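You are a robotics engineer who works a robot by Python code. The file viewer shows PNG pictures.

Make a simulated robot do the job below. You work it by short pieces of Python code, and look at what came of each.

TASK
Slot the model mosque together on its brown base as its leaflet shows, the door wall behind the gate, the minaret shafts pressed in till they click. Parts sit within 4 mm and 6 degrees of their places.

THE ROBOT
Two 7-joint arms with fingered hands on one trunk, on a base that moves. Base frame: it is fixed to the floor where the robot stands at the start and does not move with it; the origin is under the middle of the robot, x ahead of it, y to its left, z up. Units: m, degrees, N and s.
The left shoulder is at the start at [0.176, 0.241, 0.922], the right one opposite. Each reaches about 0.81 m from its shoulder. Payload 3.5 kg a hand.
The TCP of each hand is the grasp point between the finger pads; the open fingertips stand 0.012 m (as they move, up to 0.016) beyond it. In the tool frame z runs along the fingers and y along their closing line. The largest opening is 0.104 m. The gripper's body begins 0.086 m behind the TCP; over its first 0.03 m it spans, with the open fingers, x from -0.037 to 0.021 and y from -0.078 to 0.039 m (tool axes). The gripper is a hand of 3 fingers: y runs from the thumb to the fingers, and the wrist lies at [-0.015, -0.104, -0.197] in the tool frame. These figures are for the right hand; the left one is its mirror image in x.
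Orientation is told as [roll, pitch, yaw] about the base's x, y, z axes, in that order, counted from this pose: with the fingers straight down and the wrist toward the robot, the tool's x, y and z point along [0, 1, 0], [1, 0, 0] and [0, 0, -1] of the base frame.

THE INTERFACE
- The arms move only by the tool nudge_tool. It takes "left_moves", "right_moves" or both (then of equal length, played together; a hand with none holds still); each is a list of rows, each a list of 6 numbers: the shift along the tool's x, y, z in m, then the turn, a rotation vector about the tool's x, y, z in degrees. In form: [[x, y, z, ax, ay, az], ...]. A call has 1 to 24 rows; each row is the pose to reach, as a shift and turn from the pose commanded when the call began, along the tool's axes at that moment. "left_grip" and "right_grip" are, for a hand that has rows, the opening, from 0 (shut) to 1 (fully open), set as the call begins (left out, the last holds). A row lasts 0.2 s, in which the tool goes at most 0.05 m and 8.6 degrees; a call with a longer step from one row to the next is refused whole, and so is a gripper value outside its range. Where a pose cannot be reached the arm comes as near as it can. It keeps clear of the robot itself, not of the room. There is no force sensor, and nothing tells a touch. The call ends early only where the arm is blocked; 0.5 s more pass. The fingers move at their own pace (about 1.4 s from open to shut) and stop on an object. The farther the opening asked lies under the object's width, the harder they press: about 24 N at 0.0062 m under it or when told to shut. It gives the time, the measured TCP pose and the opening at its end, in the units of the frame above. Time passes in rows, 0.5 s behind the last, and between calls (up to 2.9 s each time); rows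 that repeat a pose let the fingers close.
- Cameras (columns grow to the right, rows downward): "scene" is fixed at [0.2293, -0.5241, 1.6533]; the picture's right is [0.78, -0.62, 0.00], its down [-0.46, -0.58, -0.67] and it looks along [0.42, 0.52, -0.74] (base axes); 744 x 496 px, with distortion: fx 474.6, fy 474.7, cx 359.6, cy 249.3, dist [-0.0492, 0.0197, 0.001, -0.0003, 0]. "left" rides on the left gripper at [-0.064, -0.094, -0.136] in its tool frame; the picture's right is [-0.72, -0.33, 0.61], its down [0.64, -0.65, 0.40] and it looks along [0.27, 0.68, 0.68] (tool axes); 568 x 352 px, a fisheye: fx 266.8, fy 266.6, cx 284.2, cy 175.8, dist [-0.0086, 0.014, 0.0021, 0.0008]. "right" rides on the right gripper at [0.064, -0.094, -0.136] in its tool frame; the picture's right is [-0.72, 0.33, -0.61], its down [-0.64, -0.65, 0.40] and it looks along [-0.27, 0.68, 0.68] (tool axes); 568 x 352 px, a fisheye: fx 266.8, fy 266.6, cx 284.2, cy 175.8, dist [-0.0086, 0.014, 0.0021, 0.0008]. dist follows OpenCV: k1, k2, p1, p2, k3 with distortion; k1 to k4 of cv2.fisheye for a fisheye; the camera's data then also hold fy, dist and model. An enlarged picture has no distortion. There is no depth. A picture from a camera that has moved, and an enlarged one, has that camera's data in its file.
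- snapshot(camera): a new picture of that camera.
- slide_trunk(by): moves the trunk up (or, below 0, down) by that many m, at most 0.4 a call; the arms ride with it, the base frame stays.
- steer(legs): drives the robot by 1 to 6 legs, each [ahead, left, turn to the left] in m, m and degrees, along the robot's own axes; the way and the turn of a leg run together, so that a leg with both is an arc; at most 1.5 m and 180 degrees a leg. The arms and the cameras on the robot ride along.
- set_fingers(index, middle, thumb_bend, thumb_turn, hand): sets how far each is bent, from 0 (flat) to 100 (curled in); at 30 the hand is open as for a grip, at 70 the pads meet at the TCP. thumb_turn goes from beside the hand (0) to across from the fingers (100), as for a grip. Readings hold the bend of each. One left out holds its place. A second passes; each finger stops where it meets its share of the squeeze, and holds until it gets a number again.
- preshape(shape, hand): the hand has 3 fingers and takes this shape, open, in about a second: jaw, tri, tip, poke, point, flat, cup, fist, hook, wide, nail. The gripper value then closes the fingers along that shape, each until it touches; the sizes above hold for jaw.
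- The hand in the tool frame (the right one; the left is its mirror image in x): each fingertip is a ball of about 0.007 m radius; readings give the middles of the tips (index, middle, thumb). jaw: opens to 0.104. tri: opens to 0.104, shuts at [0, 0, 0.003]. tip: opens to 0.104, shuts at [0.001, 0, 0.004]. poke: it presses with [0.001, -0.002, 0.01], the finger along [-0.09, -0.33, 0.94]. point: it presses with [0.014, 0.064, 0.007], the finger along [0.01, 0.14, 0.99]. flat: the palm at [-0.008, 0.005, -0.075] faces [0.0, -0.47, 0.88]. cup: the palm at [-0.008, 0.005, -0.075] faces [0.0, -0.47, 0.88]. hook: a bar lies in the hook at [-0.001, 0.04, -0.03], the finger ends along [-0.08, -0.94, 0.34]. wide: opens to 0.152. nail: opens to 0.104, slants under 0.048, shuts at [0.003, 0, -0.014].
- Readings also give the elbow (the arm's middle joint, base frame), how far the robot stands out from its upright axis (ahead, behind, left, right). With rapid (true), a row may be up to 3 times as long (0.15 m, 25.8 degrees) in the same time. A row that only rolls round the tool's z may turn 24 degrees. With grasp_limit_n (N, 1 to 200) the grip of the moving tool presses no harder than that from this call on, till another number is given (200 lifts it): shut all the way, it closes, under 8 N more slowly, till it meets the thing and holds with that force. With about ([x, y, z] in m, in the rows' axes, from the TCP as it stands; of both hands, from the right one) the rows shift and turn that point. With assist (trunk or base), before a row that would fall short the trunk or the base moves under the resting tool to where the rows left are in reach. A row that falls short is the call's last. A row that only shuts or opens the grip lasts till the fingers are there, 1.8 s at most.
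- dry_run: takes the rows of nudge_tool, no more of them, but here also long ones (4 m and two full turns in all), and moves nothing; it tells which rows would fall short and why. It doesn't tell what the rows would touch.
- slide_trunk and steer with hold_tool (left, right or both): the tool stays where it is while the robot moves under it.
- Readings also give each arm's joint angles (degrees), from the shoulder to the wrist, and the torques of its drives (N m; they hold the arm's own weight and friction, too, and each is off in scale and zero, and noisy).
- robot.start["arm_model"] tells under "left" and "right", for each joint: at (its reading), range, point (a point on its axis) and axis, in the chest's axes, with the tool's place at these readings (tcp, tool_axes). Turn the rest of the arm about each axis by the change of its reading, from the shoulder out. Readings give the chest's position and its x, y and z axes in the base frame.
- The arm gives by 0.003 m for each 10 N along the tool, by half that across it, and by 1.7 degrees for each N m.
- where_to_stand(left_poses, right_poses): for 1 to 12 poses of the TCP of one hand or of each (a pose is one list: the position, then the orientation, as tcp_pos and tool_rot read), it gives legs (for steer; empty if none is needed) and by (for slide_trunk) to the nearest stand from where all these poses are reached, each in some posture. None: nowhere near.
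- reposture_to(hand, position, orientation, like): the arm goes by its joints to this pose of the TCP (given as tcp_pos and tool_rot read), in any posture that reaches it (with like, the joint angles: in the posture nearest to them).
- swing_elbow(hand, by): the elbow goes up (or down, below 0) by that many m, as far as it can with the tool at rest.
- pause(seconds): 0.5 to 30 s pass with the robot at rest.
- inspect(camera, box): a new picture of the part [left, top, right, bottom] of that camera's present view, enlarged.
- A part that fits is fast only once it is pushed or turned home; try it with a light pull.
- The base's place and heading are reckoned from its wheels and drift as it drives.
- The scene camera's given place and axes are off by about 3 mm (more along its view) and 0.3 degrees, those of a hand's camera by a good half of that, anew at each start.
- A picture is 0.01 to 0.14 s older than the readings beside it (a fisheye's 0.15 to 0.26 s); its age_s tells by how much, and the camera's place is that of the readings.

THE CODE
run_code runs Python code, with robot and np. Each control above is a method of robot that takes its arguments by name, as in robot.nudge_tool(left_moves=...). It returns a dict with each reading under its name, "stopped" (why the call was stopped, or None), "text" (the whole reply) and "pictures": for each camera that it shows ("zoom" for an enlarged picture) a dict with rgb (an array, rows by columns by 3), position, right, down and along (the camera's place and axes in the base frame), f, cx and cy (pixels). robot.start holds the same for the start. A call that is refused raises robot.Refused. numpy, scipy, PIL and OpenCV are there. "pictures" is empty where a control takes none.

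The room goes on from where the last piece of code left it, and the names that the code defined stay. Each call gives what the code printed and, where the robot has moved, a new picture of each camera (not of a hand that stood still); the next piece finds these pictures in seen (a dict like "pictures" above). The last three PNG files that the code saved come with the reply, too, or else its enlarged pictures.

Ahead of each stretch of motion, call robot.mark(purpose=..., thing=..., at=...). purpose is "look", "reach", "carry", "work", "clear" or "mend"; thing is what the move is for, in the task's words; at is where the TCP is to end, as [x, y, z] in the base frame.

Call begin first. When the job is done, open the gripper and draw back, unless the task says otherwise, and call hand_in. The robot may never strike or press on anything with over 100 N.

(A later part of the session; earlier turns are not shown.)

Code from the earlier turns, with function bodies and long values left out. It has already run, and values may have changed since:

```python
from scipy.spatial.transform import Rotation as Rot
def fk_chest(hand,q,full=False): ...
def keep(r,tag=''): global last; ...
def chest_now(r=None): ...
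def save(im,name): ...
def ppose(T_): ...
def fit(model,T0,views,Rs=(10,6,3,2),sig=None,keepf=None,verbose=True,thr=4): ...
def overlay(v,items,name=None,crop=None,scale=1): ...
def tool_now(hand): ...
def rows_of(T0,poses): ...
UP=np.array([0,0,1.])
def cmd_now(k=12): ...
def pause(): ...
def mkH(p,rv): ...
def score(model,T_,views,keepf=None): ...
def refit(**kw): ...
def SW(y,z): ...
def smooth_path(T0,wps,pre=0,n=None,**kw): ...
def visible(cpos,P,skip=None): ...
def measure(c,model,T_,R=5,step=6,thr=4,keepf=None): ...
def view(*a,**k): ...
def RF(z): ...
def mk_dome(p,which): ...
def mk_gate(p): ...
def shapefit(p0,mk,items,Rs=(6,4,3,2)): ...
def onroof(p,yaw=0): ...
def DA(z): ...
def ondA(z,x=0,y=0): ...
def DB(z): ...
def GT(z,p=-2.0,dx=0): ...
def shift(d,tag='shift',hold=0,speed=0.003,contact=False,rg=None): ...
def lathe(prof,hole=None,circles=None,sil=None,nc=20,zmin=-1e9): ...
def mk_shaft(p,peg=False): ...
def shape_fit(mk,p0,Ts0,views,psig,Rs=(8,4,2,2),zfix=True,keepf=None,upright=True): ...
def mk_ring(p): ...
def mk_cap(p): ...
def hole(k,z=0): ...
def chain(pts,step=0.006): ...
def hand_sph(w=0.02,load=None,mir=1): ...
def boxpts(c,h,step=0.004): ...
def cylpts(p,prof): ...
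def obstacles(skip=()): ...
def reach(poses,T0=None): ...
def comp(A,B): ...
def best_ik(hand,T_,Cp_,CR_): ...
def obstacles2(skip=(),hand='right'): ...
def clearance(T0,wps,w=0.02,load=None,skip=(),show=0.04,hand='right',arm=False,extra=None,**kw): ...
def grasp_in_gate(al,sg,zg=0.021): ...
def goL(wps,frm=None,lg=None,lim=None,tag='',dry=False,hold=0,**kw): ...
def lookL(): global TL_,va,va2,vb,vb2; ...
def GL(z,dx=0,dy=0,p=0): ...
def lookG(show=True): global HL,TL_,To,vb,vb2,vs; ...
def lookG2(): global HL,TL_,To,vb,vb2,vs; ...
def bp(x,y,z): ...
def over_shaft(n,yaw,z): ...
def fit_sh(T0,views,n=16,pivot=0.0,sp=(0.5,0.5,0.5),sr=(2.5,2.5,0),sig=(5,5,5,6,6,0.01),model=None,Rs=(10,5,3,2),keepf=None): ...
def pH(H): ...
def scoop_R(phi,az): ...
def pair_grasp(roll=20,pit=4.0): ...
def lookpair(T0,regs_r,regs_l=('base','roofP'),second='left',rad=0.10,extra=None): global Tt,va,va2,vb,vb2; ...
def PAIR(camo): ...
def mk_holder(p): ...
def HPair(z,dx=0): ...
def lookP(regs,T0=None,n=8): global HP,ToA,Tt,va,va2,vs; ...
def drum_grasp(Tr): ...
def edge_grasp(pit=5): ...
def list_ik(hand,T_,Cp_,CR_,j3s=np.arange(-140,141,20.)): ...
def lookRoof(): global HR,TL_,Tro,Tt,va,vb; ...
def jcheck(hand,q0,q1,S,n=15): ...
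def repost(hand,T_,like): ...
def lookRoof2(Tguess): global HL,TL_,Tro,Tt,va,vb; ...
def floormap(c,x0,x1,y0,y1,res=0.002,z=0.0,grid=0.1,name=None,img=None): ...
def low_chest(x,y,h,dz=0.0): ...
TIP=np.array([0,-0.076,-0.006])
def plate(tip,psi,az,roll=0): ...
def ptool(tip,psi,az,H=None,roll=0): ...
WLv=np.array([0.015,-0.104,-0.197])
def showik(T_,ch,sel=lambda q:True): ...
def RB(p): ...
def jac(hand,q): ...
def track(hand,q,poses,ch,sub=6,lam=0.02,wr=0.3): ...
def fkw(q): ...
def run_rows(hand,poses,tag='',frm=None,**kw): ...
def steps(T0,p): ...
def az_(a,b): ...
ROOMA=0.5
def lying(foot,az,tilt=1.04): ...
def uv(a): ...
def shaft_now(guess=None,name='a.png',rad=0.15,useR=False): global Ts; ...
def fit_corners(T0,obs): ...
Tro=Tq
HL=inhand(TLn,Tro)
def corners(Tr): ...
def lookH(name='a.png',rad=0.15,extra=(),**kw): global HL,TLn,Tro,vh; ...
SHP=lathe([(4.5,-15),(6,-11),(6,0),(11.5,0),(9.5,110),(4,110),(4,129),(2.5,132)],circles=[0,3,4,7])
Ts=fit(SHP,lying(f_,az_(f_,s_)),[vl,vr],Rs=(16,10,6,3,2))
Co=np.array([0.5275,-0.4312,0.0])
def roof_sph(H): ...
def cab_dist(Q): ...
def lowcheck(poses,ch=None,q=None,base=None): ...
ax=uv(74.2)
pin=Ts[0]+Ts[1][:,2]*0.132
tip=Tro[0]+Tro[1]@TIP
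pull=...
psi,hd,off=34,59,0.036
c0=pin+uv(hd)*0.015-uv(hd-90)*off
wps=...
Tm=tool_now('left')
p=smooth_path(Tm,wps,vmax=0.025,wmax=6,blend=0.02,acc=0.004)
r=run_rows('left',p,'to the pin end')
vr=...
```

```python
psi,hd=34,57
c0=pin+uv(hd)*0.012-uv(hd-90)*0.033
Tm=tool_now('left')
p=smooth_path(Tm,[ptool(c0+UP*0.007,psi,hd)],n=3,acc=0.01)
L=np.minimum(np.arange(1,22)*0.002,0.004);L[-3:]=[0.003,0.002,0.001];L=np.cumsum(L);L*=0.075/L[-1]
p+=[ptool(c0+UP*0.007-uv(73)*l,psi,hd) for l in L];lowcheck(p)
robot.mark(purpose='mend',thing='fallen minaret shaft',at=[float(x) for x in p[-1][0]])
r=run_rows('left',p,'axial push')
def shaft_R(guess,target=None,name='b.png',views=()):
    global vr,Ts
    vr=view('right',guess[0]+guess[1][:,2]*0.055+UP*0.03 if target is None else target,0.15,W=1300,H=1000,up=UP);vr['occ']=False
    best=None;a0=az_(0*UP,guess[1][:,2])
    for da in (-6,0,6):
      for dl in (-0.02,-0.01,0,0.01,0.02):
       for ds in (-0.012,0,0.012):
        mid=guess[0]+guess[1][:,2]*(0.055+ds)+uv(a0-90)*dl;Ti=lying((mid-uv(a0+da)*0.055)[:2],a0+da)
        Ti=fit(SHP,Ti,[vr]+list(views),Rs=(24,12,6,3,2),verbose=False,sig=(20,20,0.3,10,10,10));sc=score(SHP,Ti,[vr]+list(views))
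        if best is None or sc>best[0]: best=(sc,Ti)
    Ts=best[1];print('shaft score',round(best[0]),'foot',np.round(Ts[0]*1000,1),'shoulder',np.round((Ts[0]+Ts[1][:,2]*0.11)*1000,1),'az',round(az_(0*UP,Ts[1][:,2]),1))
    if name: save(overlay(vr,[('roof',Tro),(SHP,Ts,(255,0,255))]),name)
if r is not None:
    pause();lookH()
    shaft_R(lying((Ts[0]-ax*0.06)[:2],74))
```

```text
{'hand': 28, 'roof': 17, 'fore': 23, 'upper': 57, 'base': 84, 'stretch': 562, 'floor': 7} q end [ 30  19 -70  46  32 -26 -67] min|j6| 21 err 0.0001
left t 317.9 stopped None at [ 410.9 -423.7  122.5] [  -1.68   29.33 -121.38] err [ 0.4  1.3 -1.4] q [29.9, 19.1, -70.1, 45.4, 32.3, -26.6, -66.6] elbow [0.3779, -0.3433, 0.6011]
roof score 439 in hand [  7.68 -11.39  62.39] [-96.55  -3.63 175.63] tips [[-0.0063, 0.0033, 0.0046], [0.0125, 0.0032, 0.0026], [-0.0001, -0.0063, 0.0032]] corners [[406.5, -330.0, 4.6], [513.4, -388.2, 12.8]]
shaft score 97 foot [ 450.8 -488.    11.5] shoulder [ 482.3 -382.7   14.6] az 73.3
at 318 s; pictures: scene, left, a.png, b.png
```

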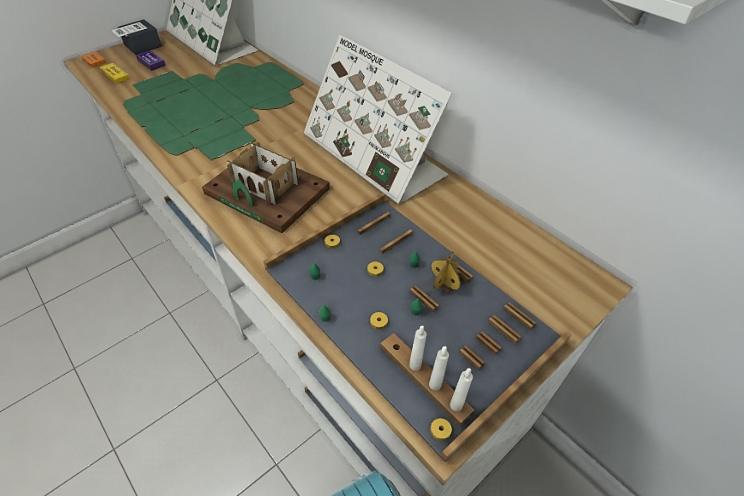

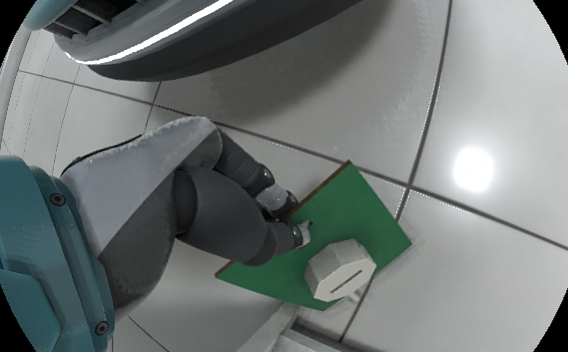

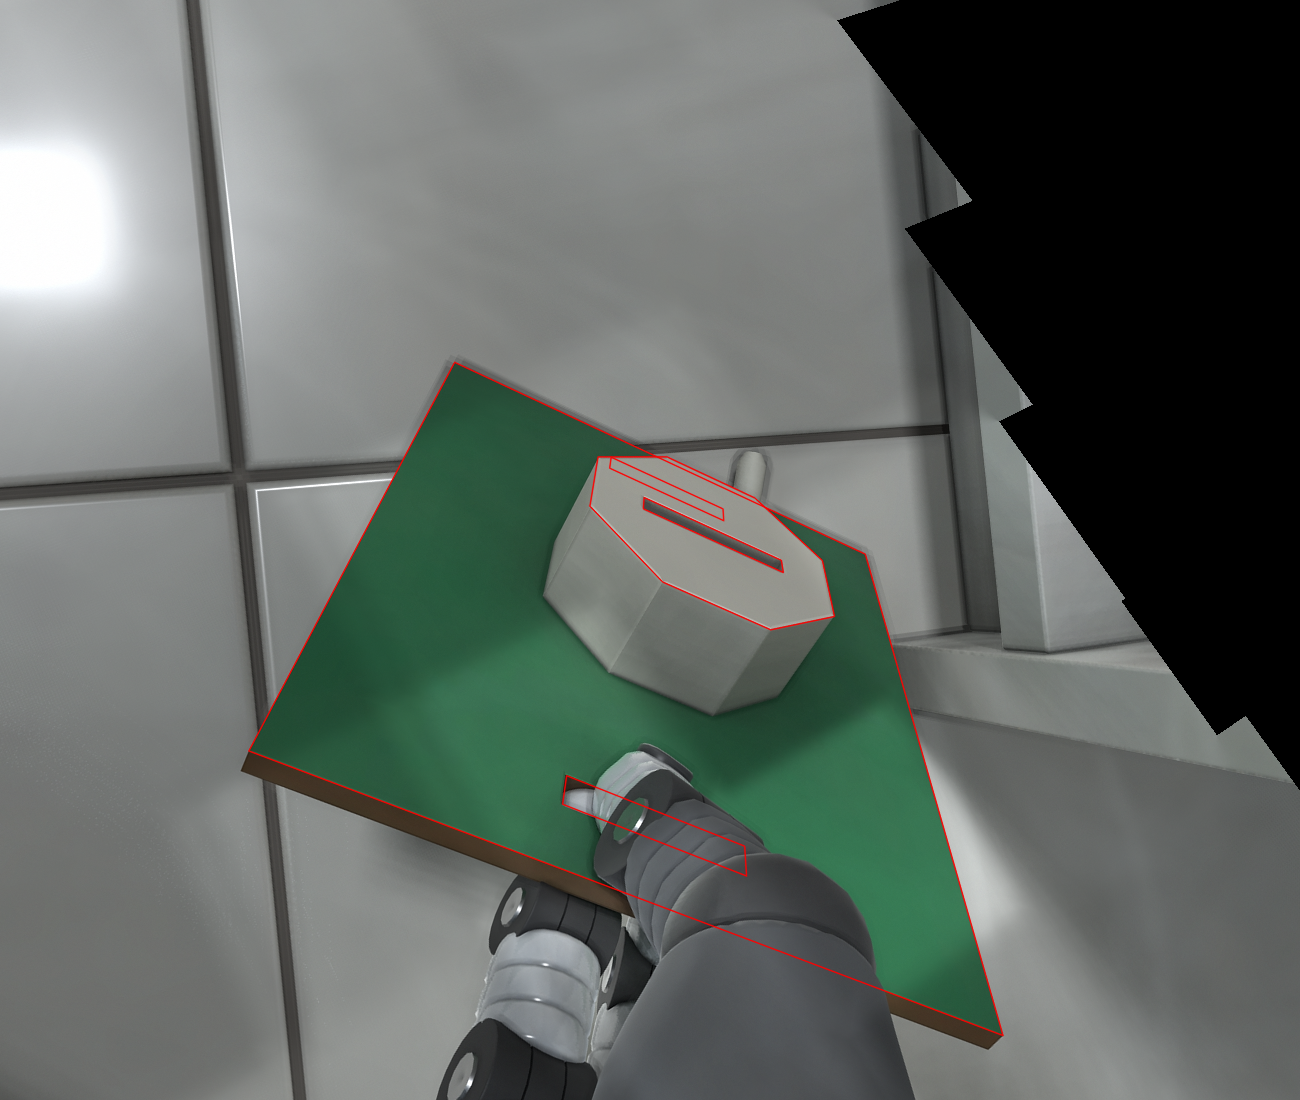

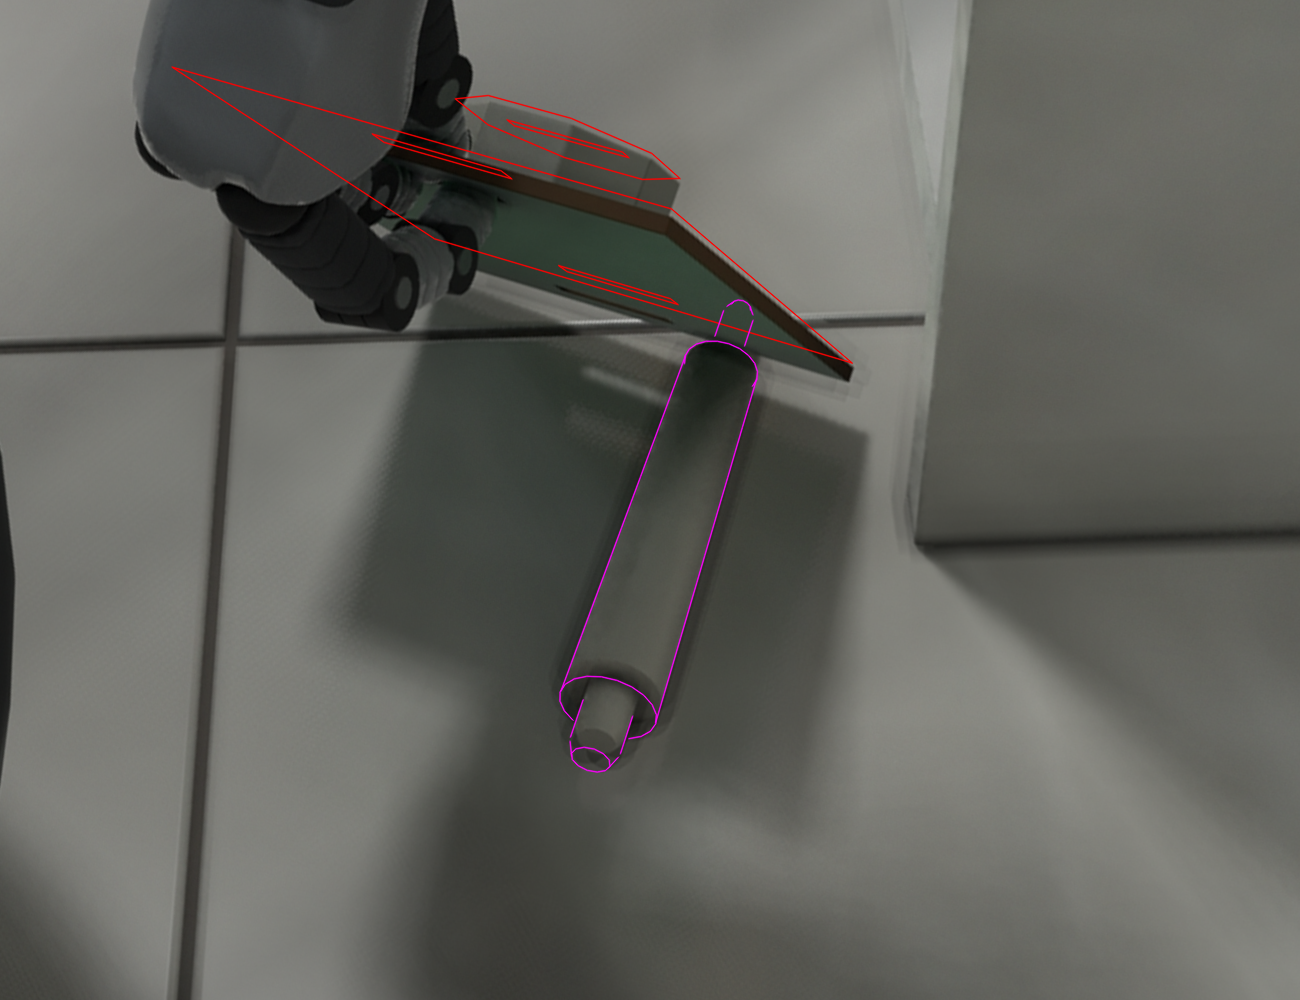

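```python
Tm=tool_now('left')
L=np.array([1.5,3,4,4,4,4,3.5,2.5,1.5]);L=np.cumsum(L)/1000
p=[(Tm[0]-uv(73.5)*l,Tm[1]) for l in L];e=p[-1][0]
p+=[(e+uv(73.5)*a/1000+UP*b/1000,Tm[1]) for a,b in [(0.5,0),(1.5,0.5),(3,1.5),(4.5,3),(6,5),(7,8),(8,12),(8.5,17),(9,22),(9,25)]]
lowcheck(p)
robot.mark(purpose='mend',thing='fallen minaret shaft',at=[float(x) for x in p[-1][0]])
r=run_rows('left',p,'axial push 2')
if r is not None:
    pause();lookH()
    shaft_R(lying((Ts[0]-ax*0.028)[:2],73.5))
```

```text
{'hand': 53, 'roof': 21, 'fore': 48, 'upper': 67, 'base': 58, 'stretch': 560, 'floor': 5} q end [ 27  23 -68  59  24 -34 -59] min|j6| 26 err 0.0
left t 322.4 stopped None at [ 405.3 -442.7  147.5] [  -1.75   29.48 -121.5 ] err [-0.3 -0.9 -0. ] q [27.2, 22.7, -68.0, 58.7, 24.0, -34.6, -58.7] elbow [0.3709, -0.3219, 0.6046]
roof score 414 in hand [ 8.03 -8.88 62.67] [-93.97  -3.77 177.2 ] tips [[-0.007, 0.0029, 0.0041], [0.0131, 0.0029, 0.0023], [0.0009, -0.0072, 0.0042]] corners [[399.3, -351.6, 28.9], [504.8, -412.5, 35.7]]
shaft score 114 foot [ 441.5 -513.    11.5] shoulder [ 473.3 -407.7   13.2] az 73.2
at 323 s; pictures: scene, left, a.png, b.png
```

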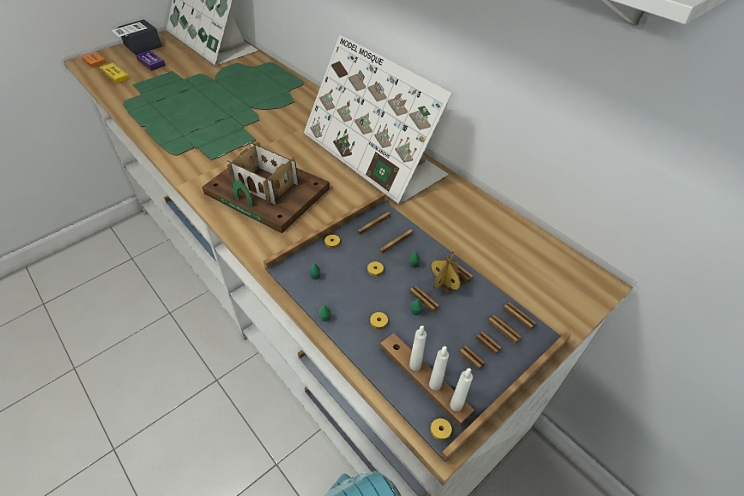

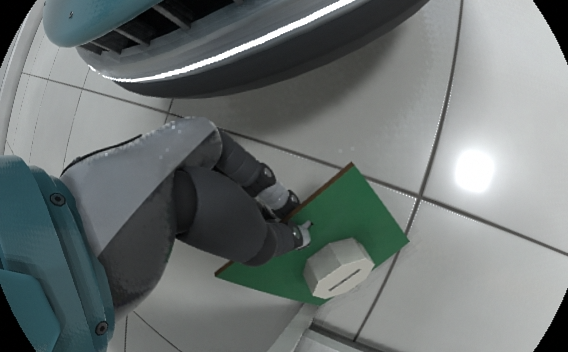

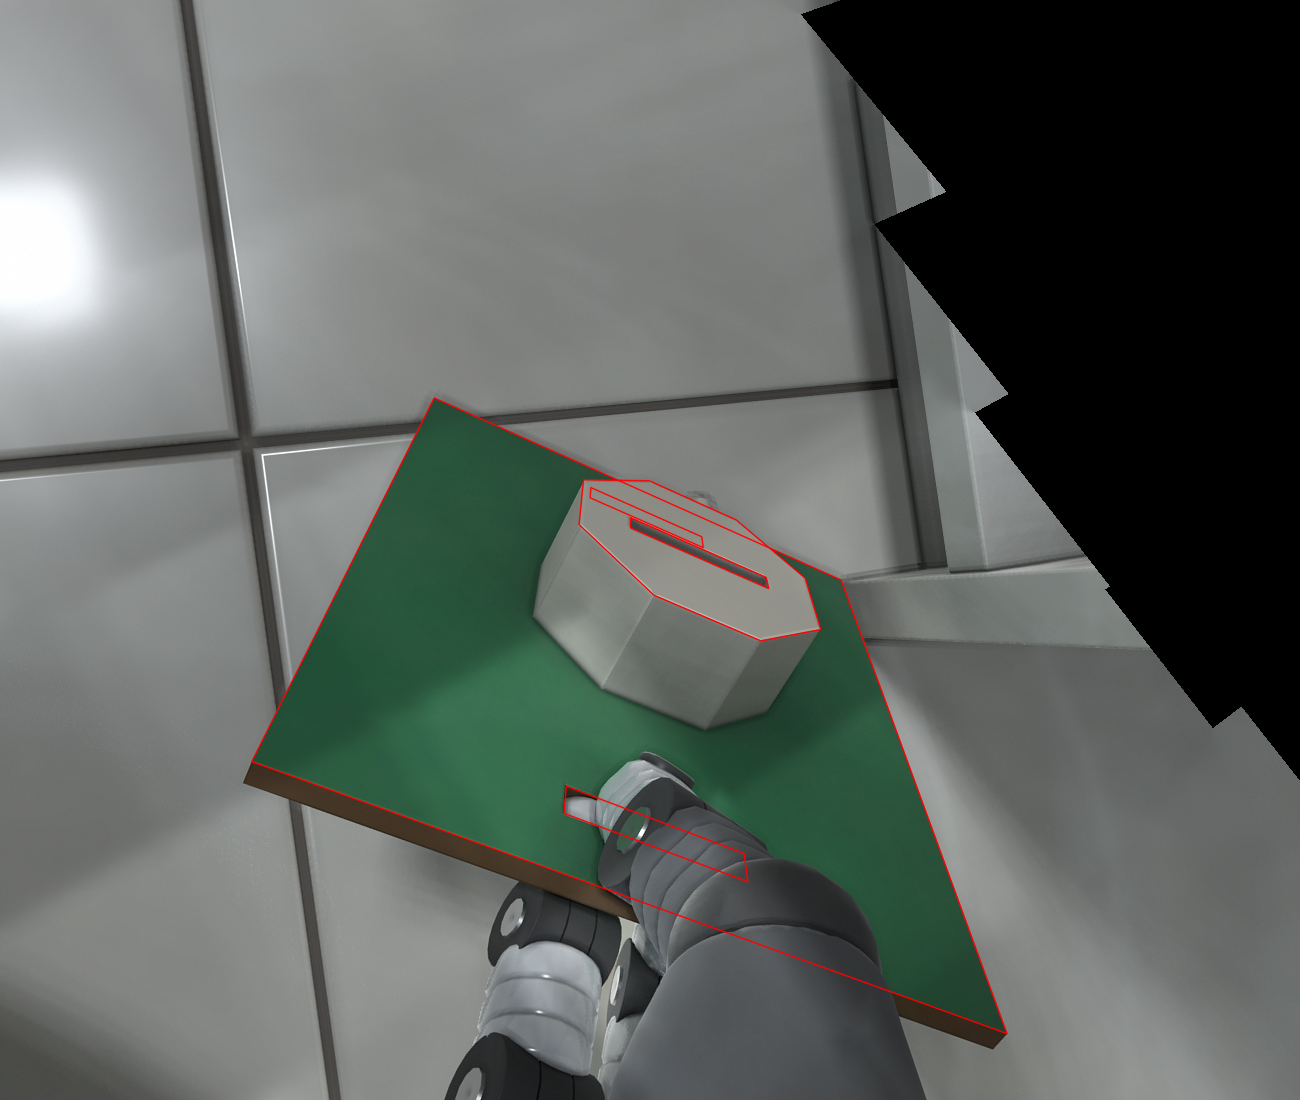

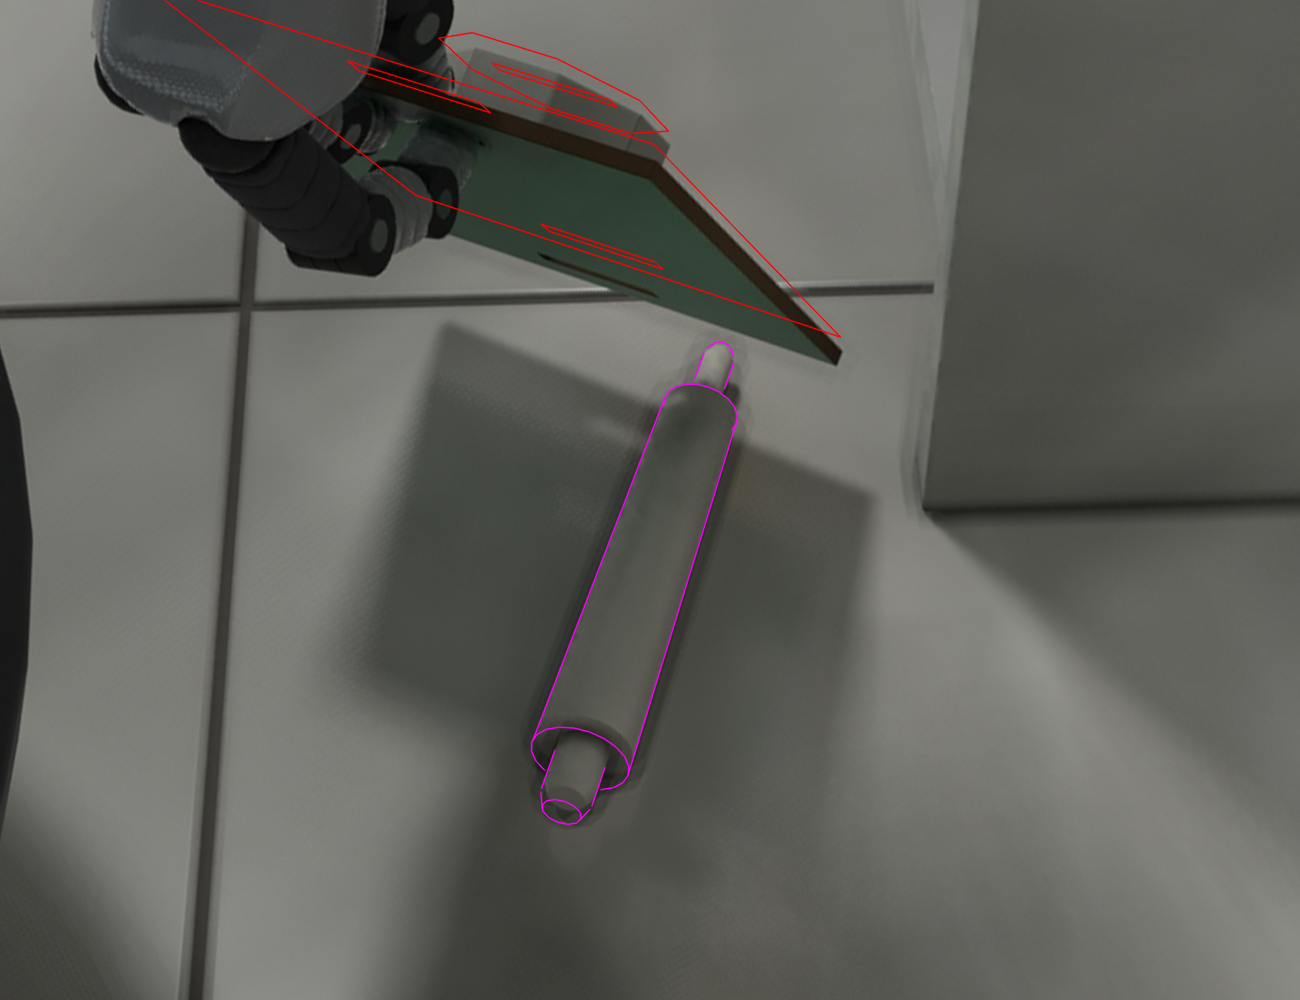

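```python
HN=(np.array([0.0072,-0.0085,0.0628]),rpy2R_(-93.8,-3,178.5) if False else None)
def pose_from_pp(p,e): return np.array(p)/1000,Rot.from_euler('xyz',e,degrees=True).as_matrix()
print(ppose(pose_from_pp([8.03,-8.88,62.67],[-93.97,-3.77,177.2])),ppose(HL))
HN=pose_from_pp([7.5,-8.5,62.8],[-93.8,-3.2,178.5])
def pivot_pose(th,psi=34,z=0.007,lead=6,s=0.100,H=None):
    F=Co-0.0097*uv(th)-s*uv(90+th);hd=th+lead;k=0.0175/np.cos(np.radians(psi))-(0.0115-z)*np.tan(np.radians(psi))
    return ptool(F-k*uv(hd)+0.040*uv(hd+90)+UP*z,psi,hd,H=H)
def wall_pose(x,D,z,psi,H=None,roll=0,dh=0): return ptool(Co+uv(ROOMA)*x-uv(90+ROOMA)*D+UP*z,psi,90+ROOMA+dh,H=H,roll=roll)
def psi_at(h,wz=0.325): return 3.8+15.4+np.degrees(np.arccos((wz-h)/0.348))
def base_track(q,T_,b0,b1,n=10):
    out=[]
    for t in np.linspace(0,1,n+1)[1:]:
        b=np.array(b0)+(np.array(b1)-b0)*t;ch=low_chest(*b);q=track('left',q,[T_],ch,sub=3)[-1][0];out.append((q,ch))
    return out
def armclear(q,ch):
    P,R,pts=fk_chest('left',q,full=True);S,E,W=[ch[0]+ch[1]@pts[i] for i in (1,3,5)];t=np.linspace(0,1,12)[:,None]
    return min(cab_dist(W+(E-W)*t).min()-0.055,cab_dist(E+(S-E)*t).min()-0.062),np.linalg.norm(W-S)
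HLs=HL;HL=HN
Tm=tool_now('left');q=np.array(last['left_joint angles']);b1=np.array(last['robot x, y, heading'])
Fs=np.array([0.4415,-0.511,0]);st=Fs-0.030*uv(-14)+0.04*uv(76)
pA=smooth_path(Tm,[ptool(st+UP*0.035+uv(76)*0.02,30,10),ptool(st+UP*0.03,30,-12),ptool(st+UP*0.007,30,-12)],vmax=0.025,wmax=6)+smooth_path(ptool(st+UP*0.007,30,-12),[pivot_pose(-8),pivot_pose(0),pivot_pose(8)],n=8)
qA=lowcheck(pA)
for h in (-15,0,15,30):
  for S2 in ([0.56,-0.61],):
    o=Rot.from_euler('z',h,degrees=True).as_matrix()@np.array([0.186,0.2405,0]);b2=np.array([S2[0]-o[0],S2[1]-o[1],h]);bm=np.array([b1[0]+0.3*(b2[0]-b1[0]),b2[1],(b1[2]+h)/2])
    tr=base_track(qA,pA[-1],b1,bm);tr+=base_track(tr[-1][0],pA[-1],bm,b2);cl=[armclear(*t) for t in tr]
    print('h',h,np.round(b2,3),'drive: clear',round(min(c[0] for c in cl),3),'stretch',round(max(c[1] for c in cl),3),np.round(tr[-1][0]))
    ch=low_chest(*b2);q=lowcheck([pivot_pose(t,psi=34+max(0,t-30)/10) for t in np.linspace(8,90,12)],ch,tr[-1][0],b2[:2])
    q=lowcheck([wall_pose(0.055,D,0.002,42) for D in np.linspace(0.03,0.009,4)],ch,q,b2[:2])
    q=lowcheck([wall_pose(0.055+0.5*z,0.009,z,psi_at(z,0.325+0.15*z)) for z in np.linspace(0.01,0.29,12)],ch,q,b2[:2])
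HL=HLs
```

```text
(array([ 8.03, -8.88, 62.67]), array([-93.97,  -3.77, 177.2 ])) (array([ 8.03, -8.88, 62.67]), array([-93.97,  -3.77, 177.2 ]))
{'hand': 64, 'roof': 25, 'fore': 59, 'upper': 59, 'base': 5, 'stretch': 573, 'floor': 7} q end [ 38   4 -86  33  33 -34 -96] min|j6| 34 err 0.0002
h -15 [  0.318  -0.794 -15.   ] drive: clear 0.027 stretch 0.571 [  5.  18. -61.  35. -22. -13. -67.]
{'hand': 76, 'roof': 24, 'fore': 27, 'upper': 22, 'base': 13, 'stretch': 571, 'floor': 7} q end [ 20  18 -43  38  28 -24 -48] min|j6| 12 err 0.0002
{'hand': 83, 'roof': 6, 'fore': 61, 'upper': 56, 'base': 74, 'stretch': 575, 'floor': 2} q end [ 21  16 -46  31  27 -19 -52] min|j6| 19 err 0.0002
{'hand': 87, 'roof': 6, 'fore': 57, 'upper': 52, 'base': 89, 'stretch': 584, 'floor': 10} q end [ 47  -6 -47  14 -13 -82 -22] min|j6| 24 err 0.0008
h 0 [ 0.374 -0.85   0.   ] drive: clear 0.04 stretch 0.571 [  7.  22. -65.  35. -17. -11. -81.]
{'hand': 76, 'roof': 24, 'fore': 36, 'upper': 31, 'base': 40, 'stretch': 571, 'floor': 7} q end [ 22  16 -46  38  24 -26 -58] min|j6| 11 err 0.0002
{'hand': 83, 'roof': 6, 'fore': 67, 'upper': 62, 'base': 89, 'stretch': 575, 'floor': 2} q end [ 23  15 -48  31  24 -21 -62] min|j6| 21 err 0.0003
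{'hand': 87, 'roof': 6, 'fore': 65, 'upper': 60, 'base': 100, 'stretch': 584, 'floor': 10} q end [ 44 -12 -50  14 -25 -82 -24] min|j6| 25 err 0.0008
h 15 [ 0.443 -0.89  15.   ] drive: clear 0.046 stretch 0.571 [ 11.  26. -72.  35. -13. -11. -93.]
{'hand': 76, 'roof': 24, 'fore': 46, 'upper': 41, 'base': 61, 'stretch': 571, 'floor': 7} q end [ 23  16 -50  38  21 -27 -66] min|j6| 11 err 0.0001
{'hand': 83, 'roof': 6, 'fore': 73, 'upper': 68, 'base': 102, 'stretch': 575, 'floor': 2} q end [ 25  14 -53  31  20 -22 -69] min|j6| 22 err 0.0003
{'hand': 87, 'roof': 6, 'fore': 73, 'upper': 68, 'base': 103, 'stretch': 584, 'floor': 10} q end [ 39 -16 -55  14 -35 -81 -25] min|j6| 26 err 0.0008
h 30 [ 0.519 -0.911 30.   ] drive: clear 0.048 stretch 0.571 [  17.   29.  -82.   35.   -9.  -10. -103.]
{'hand': 76, 'roof': 24, 'fore': 56, 'upper': 51, 'base': 72, 'stretch': 571, 'floor': 7} q end [ 25  15 -58  38  18 -28 -71] min|j6| 10 err 0.0001
{'hand': 83, 'roof': 6, 'fore': 79, 'upper': 74, 'base': 113, 'stretch': 575, 'floor': 2} q end [ 27  14 -60  30  18 -23 -75] min|j6| 23 err 0.0003
{'hand': 87, 'roof': 6, 'fore': 80, 'upper': 75, 'base': 99, 'stretch': 584, 'floor': 10} q end [ 34 -18 -63  14 -42 -81 -25] min|j6| 26 err 0.0008
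at 323 s; pictures: none, as the robot has not moved
```

```python
Tm=tool_now('left');Cp,CR=chest_now();Sh=Cp+CR@np.array([0.02,0.2405,0]);print('shoulder',Sh)
Wn=Tm[0]+Tm[1]@WLv
for st_ in (0.572,0.576,0.580,0.584,0.588,0.592):
    Wt=Sh+np.array([0.03,-0.03,0]);Wt[2]-=np.sqrt(st_**2-0.0018);d=robot.dry_run(left_moves=rows_of(Tm,[(Tm[0]+(Wt-Wn)*k,Tm[1]) for k in (0.5,1)]));print(st_,d['text'][:110].replace('\n',' '))
HLs=HL;HL=HN
q=np.array(last['left_joint angles']);b1=np.array(last['robot x, y, heading'])
st=Fs-0.032*uv(-14)+0.04*uv(76)
pA=smooth_path(Tm,[ptool(st+UP*0.04+uv(76)*0.03+uv(0)*0.015,27,15),ptool(st+UP*0.03,23,-14)],vmax=0.025,wmax=6);qA=lowcheck(pA)
b2=np.array([0.341,-0.84,0.0]);bm=np.array([0.16,-0.83,-3])
tr=base_track(qA,pA[-1],b1,bm);tr+=base_track(tr[-1][0],pA[-1],bm,b2);cl=[armclear(*t) for t in tr]
print('drive: clear',np.round([c[0] for c in cl],3),'stretch',round(max(c[1] for c in cl),3),np.round(tr[-1][0]))
ch=low_chest(*b2)
sA=smooth_path(pA[-1],[ptool(st+UP*0.007,23,-14),pivot_pose(-8,29),pivot_pose(0,31)],n=8);sB=[pivot_pose(t,psi=31+t/12) for t in np.linspace(0,90,7)]
sC=[wall_pose(0.055,D,0.002,42) for D in np.linspace(0.03,0.009,2)];sD=[wall_pose(0.055+0.2*z,0.009,z,psi_at(z,0.327+0.18*z)) for z in np.linspace(0.01,0.32,8)]
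q=tr[-1][0]
for s_ in (sA,sB,sC,sD): q=lowcheck(s_,ch,q,b2[:2])
print(psi_at(0.32,0.327+0.18*0.32))
def to_here(T_,b):
    Rr=Rot.from_euler('z',b1[2]-b[2],degrees=True).as_matrix();return np.r_[b1[:2],0]+Rr@(T_[0]-np.r_[b[:2],0]),Rr@T_[1]
print(robot.dry_run(left_moves=rows_of(Tm,[to_here(T_,b2) for T_ in sA[::3]+sB+sC+sD]))['text'])
HL=HLs
```

```text
shoulder [ 0.3454 -0.4102  0.897 ]
0.572 left hand would fall short: row 2 (row 2: the arm would meet the robot's body; short by 0.011 m and 0.0 degree
0.576 left hand would fall short: row 2 (row 2: the arm would meet the robot's body; short by 0.011 m and 0.0 degree
0.58 left hand would fall short: row 2 (row 2: the arm would meet the robot's body; short by 0.012 m and 0.0 degree
0.584 left hand would fall short: row 2 (row 2: the arm would meet the robot's body; short by 0.012 m and 0.0 degree
0.588 left hand would fall short: row 2 (row 2: the arm would meet the robot's body; short by 0.012 m and 0.0 degree
0.592 left hand would fall short: row 2 (row 2: the arm would meet the robot's body; short by 0.012 m and 0.0 degree
{'hand': 62, 'roof': 24, 'fore': 57, 'upper': 51, 'base': 17, 'stretch': 532, 'floor': 30} q end [  39   23  -97   62   37  -47 -113] min|j6| 35 err 0.0001
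drive: clear [ 0.046  0.046  0.045  0.044  0.044  0.044  0.045  0.047  0.05   0.056  0.046  0.038  0.03   0.023  0.017  0.013  0.01   0.008  0.002 -0.002] stretch 0.547 [  15.   37.  -93.   52.    6.  -22. -106.]
{'hand': 53, 'roof': 33, 'fore': 9, 'upper': 4, 'base': 55, 'stretch': 566, 'floor': 7} q end [ 14  28 -80  43   4 -17 -96] min|j6| 16 err 0.0003
{'hand': 60, 'roof': 24, 'fore': 24, 'upper': 19, 'base': 46, 'stretch': 569, 'floor': 7} q end [ 26  16 -47  37  31 -27 -63] min|j6| 17 err 0.0003
{'hand': 83, 'roof': 6, 'fore': 69, 'upper': 64, 'base': 96, 'stretch': 578, 'floor': 2} q end [ 28  13 -49  26  27 -22 -65] min|j6| 22 err 0.0004
{'hand': 85, 'roof': 6, 'fore': 58, 'upper': 53, 'base': 96, 'stretch': 572, 'floor': 10} q end [  31   -2  -54   44  -25 -100  -25] min|j6| 26 err 0.0006
98.50200767975079
every row is in reach
left fingertips at the last pose, as now bent (base frame): [[0.463, -0.41, 0.299], [0.482, -0.415, 0.298], [0.47, -0.413, 0.308]]
at 323 s; pictures: scene
```

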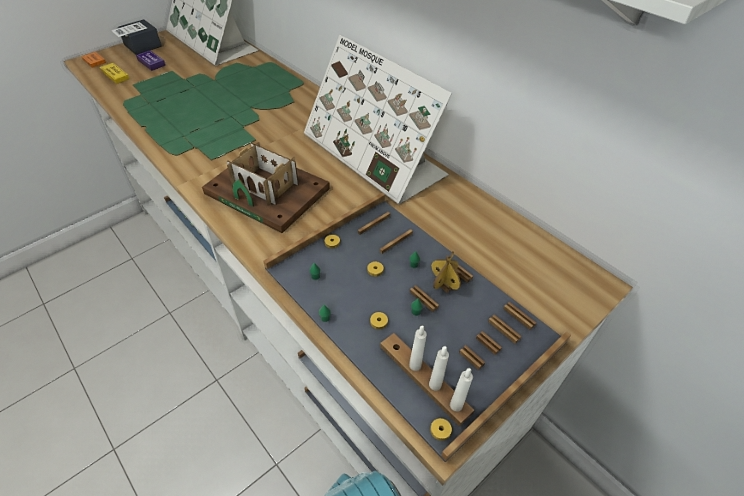

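```python
HLs=HL;HL=HN
q=np.array(last['left_joint angles'])
qA=lowcheck(pA)
b2=np.array([0.255,-0.85,0.0])
tr=base_track(qA,pA[-1],b1,b2);cl=[armclear(*t) for t in tr]
print('drive: clear',np.round([c[0] for c in cl],3),'stretch',round(max(c[1] for c in cl),3),np.round(tr[-1][0]))
ch=low_chest(*b2);q=tr[-1][0]
sB1=[pivot_pose(t,psi=31+t/12) for t in np.linspace(0,60,7)];sB2=[pivot_pose(t,psi=31+t/12) for t in np.linspace(60,90,4)]
for s_ in (sA,sB1): q=lowcheck(s_,ch,q,b2[:2])
print(robot.dry_run(left_moves=rows_of(Tm,[to_here(T_,b2) for T_ in sA[::3]+sB1]))['text'][:300])
b3=np.array([0.375,-0.85,0.0]);tr=base_track(q,sB1[-1],b2,b3);cl=[armclear(*t) for t in tr];print('drive: clear',np.round([c[0] for c in cl],3),'stretch',round(max(c[1] for c in cl),3),np.round(tr[-1][0]))
ch=low_chest(*b3);q=tr[-1][0]
for s_ in (sB2,sC,sD): q=lowcheck(s_,ch,q,b3[:2])
print(robot.dry_run(left_moves=rows_of(Tm,[to_here(T_,b3) for T_ in sB2+sC+sD]))['text'][:300])
for psi in (42,44,46,48):
    T_=wall_pose(0.055,0.012,0.001,psi);W=T_[0]+T_[1]@WLv;print(psi,round(np.linalg.norm(W-ch[0]-ch[1]@np.array([0.02,0.2405,0])),4),robot.dry_run(left_moves=rows_of(Tm,[to_here(x,b3) for x in sB2+[T_]]))['text'][:110].replace('\n',' '))
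HL=HLs
```

```text
{'hand': 62, 'roof': 24, 'fore': 57, 'upper': 51, 'base': 17, 'stretch': 532, 'floor': 30} q end [  39   23  -97   62   37  -47 -113] min|j6| 35 err 0.0001
drive: clear [0.04  0.033 0.027 0.02  0.014 0.011 0.008 0.01  0.015 0.022] stretch 0.535 [  29.   41. -104.   58.   25.  -24. -117.]
{'hand': 53, 'roof': 33, 'fore': 32, 'upper': 27, 'base': 99, 'stretch': 556, 'floor': 7} q end [  28   32  -93   48   27  -20 -106] min|j6| 19 err 0.0003
{'hand': 60, 'roof': 34, 'fore': 42, 'upper': 37, 'base': 98, 'stretch': 566, 'floor': 7} q end [ 32  20 -70  40  40 -27 -79] min|j6| 20 err 0.0001
every row is in reach
left fingertips at the last pose, as now bent (base frame): [[0.439, -0.381, 0.116], [0.455, -0.393, 0.117], [0.45, -0.378, 0.122]]
drive: clear [0.046 0.041 0.037 0.033 0.03  0.028 0.026 0.025 0.024 0.024] stretch 0.563 [ 17.  23. -65.  47.  15. -22. -61.]
{'hand': 86, 'roof': 24, 'fore': 31, 'upper': 26, 'base': 81, 'stretch': 564, 'floor': 7} q end [ 23  20 -56  41  30 -24 -54] min|j6| 22 err 0.0001
{'hand': 83, 'roof': 6, 'fore': 62, 'upper': 57, 'base': 88, 'stretch': 575, 'floor': 2} q end [ 25  16 -57  31  26 -20 -55] min|j6| 20 err 0.0004
{'hand': 85, 'roof': 6, 'fore': 52, 'upper': 47, 'base': 83, 'stretch': 569, 'floor': 10} q end [  27    2  -57   51  -24 -102  -23] min|j6| 24 err 0.0006
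every row is in reach
left fingertips at the last pose, as now bent (base frame): [[0.431, -0.394, 0.299], [0.451, -0.398, 0.298], [0.438, -0.397, 0.309]]
42 0.5759 every row is in reach left fingertips at the last pose, as now bent (base frame): [[0.375, -0.343, 0.102], [0.
44 0.5801 every row is in reach left fingertips at the last pose, as now bent (base frame): [[0.375, -0.346, 0.098], [0.
46 0.5849 every row is in reach left fingertips at the last pose, as now bent (base frame): [[0.374, -0.349, 0.095], [0.
48 0.5904 left hand would fall short: row 5 (row 5: the arm is stretched; short by 0.007 m and 3.0 degrees; no clear pos
at 323 s; pictures: scene
```

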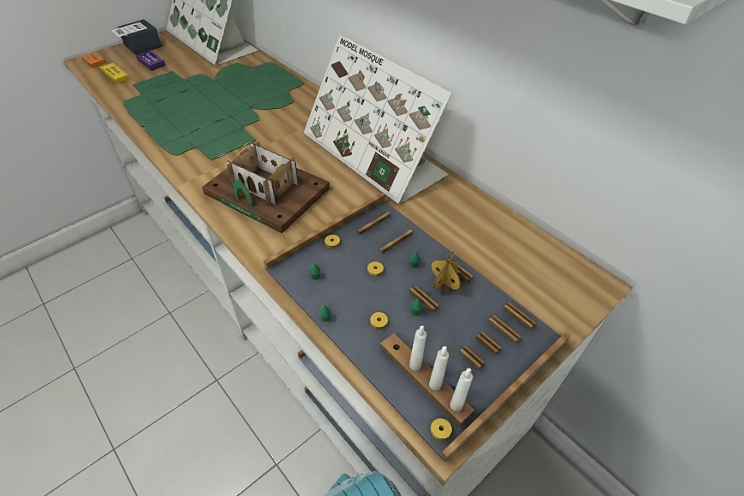

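```python
Tm=tool_now('left')
pA=smooth_path(Tm,[ptool(st+UP*0.042+uv(76)*0.03+uv(0)*0.018,27,15),ptool(st+UP*0.030+uv(0)*0.004,23,-14)],vmax=0.025,wmax=6.5,acc=0.006);qA=lowcheck(pA);print(len(pA))
b1=np.array(last['robot x, y, heading']);bm=np.array([0.115,-0.80,-11.4]);b2=np.array([0.232,-0.86,0.0])
tr=base_track(qA,pA[-1],b1,bm);tr+=base_track(tr[-1][0],pA[-1],bm,b2);cl=[armclear(*t) for t in tr]
print('drive: clear',np.round([c[0] for c in cl],3),'stretch',round(max(c[1] for c in cl),3),np.round(tr[-1][0]))
def leg(a,b):
    t=b[2]-a[2];d=Rot.from_euler('z',-(a[2]+t/2),degrees=True).as_matrix()@np.r_[np.array(b[:2])-a[:2],0];k=1/np.sinc(np.radians(t)/2/np.pi);return [float(d[0]*k),float(d[1]*k),float(t)]
print(leg(b1,bm),leg(bm,b2))
if min(c[0] for c in cl)>0.025:
    robot.mark(purpose='mend',thing='fallen minaret shaft',at=[float(x) for x in pA[-1][0]])
    r=run_rows('left',pA,'roof behind shaft')
    if r is not None:
        r=keep(robot.steer(legs=[leg(b1,bm),leg(bm,b2)],hold_tool='left'),'to stand 2a');print(r['stopped'],r['clock'],r['robot x, y, heading'],r['left_tcp_pos'],r['left_joint angles'],r['left_elbow'])
        pause();shaft_now(lying(Fs[:2],73.2),rad=0.17)
        vr=view('right',[0.49,-0.45,0.04],0.16,W=1300,H=1000,up=UP);save(overlay(vr,[('roof',Tro),(SHP,Ts,(255,0,255))]),'b.png')
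```

```text
{'hand': 62, 'roof': 22, 'fore': 57, 'upper': 50, 'base': 20, 'stretch': 532, 'floor': 30} q end [  39   22  -97   62   37  -48 -114] min|j6| 35 err 0.0001
15
drive: clear [0.046 0.046 0.046 0.045 0.045 0.045 0.047 0.049 0.053 0.056 0.054 0.052 0.05  0.047 0.045 0.043 0.041 0.04  0.038 0.037] stretch 0.536 [  31.   42. -101.   58.   31.  -26. -125.]
[0.034788766543600476, -0.18568713397102907, 0.0] [0.12258278735013818, -0.04816232809451004, 11.4]
left t 326.1 stopped None at [ 376.5 -447.7  160. ] [ -4.55  18.67 163.22] err [ 2.6 -0.2  0.8] q [39.2, 22.2, -96.5, 61.7, 36.9, -48.8, -114.6] elbow [0.4149, -0.3372, 0.6133]
None 333.5 [0.2298, -0.8595, 0.2] [0.3757, -0.4475, 0.1602] [31.6, 41.8, -100.1, 58.6, 32.5, -27.2, -127.2] [0.424, -0.4368, 0.6521]
roof score 354 in hand [10.23 -7.28 62.71] [-92.27  -4.75 175.03] tips [[-0.0046, 0.0026, 0.0042], [0.0125, 0.0038, 0.0027], [0.0014, -0.0065, 0.003]] corners [[434.9, -407.7, 26.7], [409.9, -527.1, 31.1]]
shaft score 119 foot [ 443.8 -508.9   10.5] shoulder [ 474.6 -403.3    7.6] az 73.7 | tip [ 422.4 -467.4   28.9] plate head -11.0 psi 21.3 edge dz -4.4
at 334 s; pictures: scene, right, left, a.png, b.png
```

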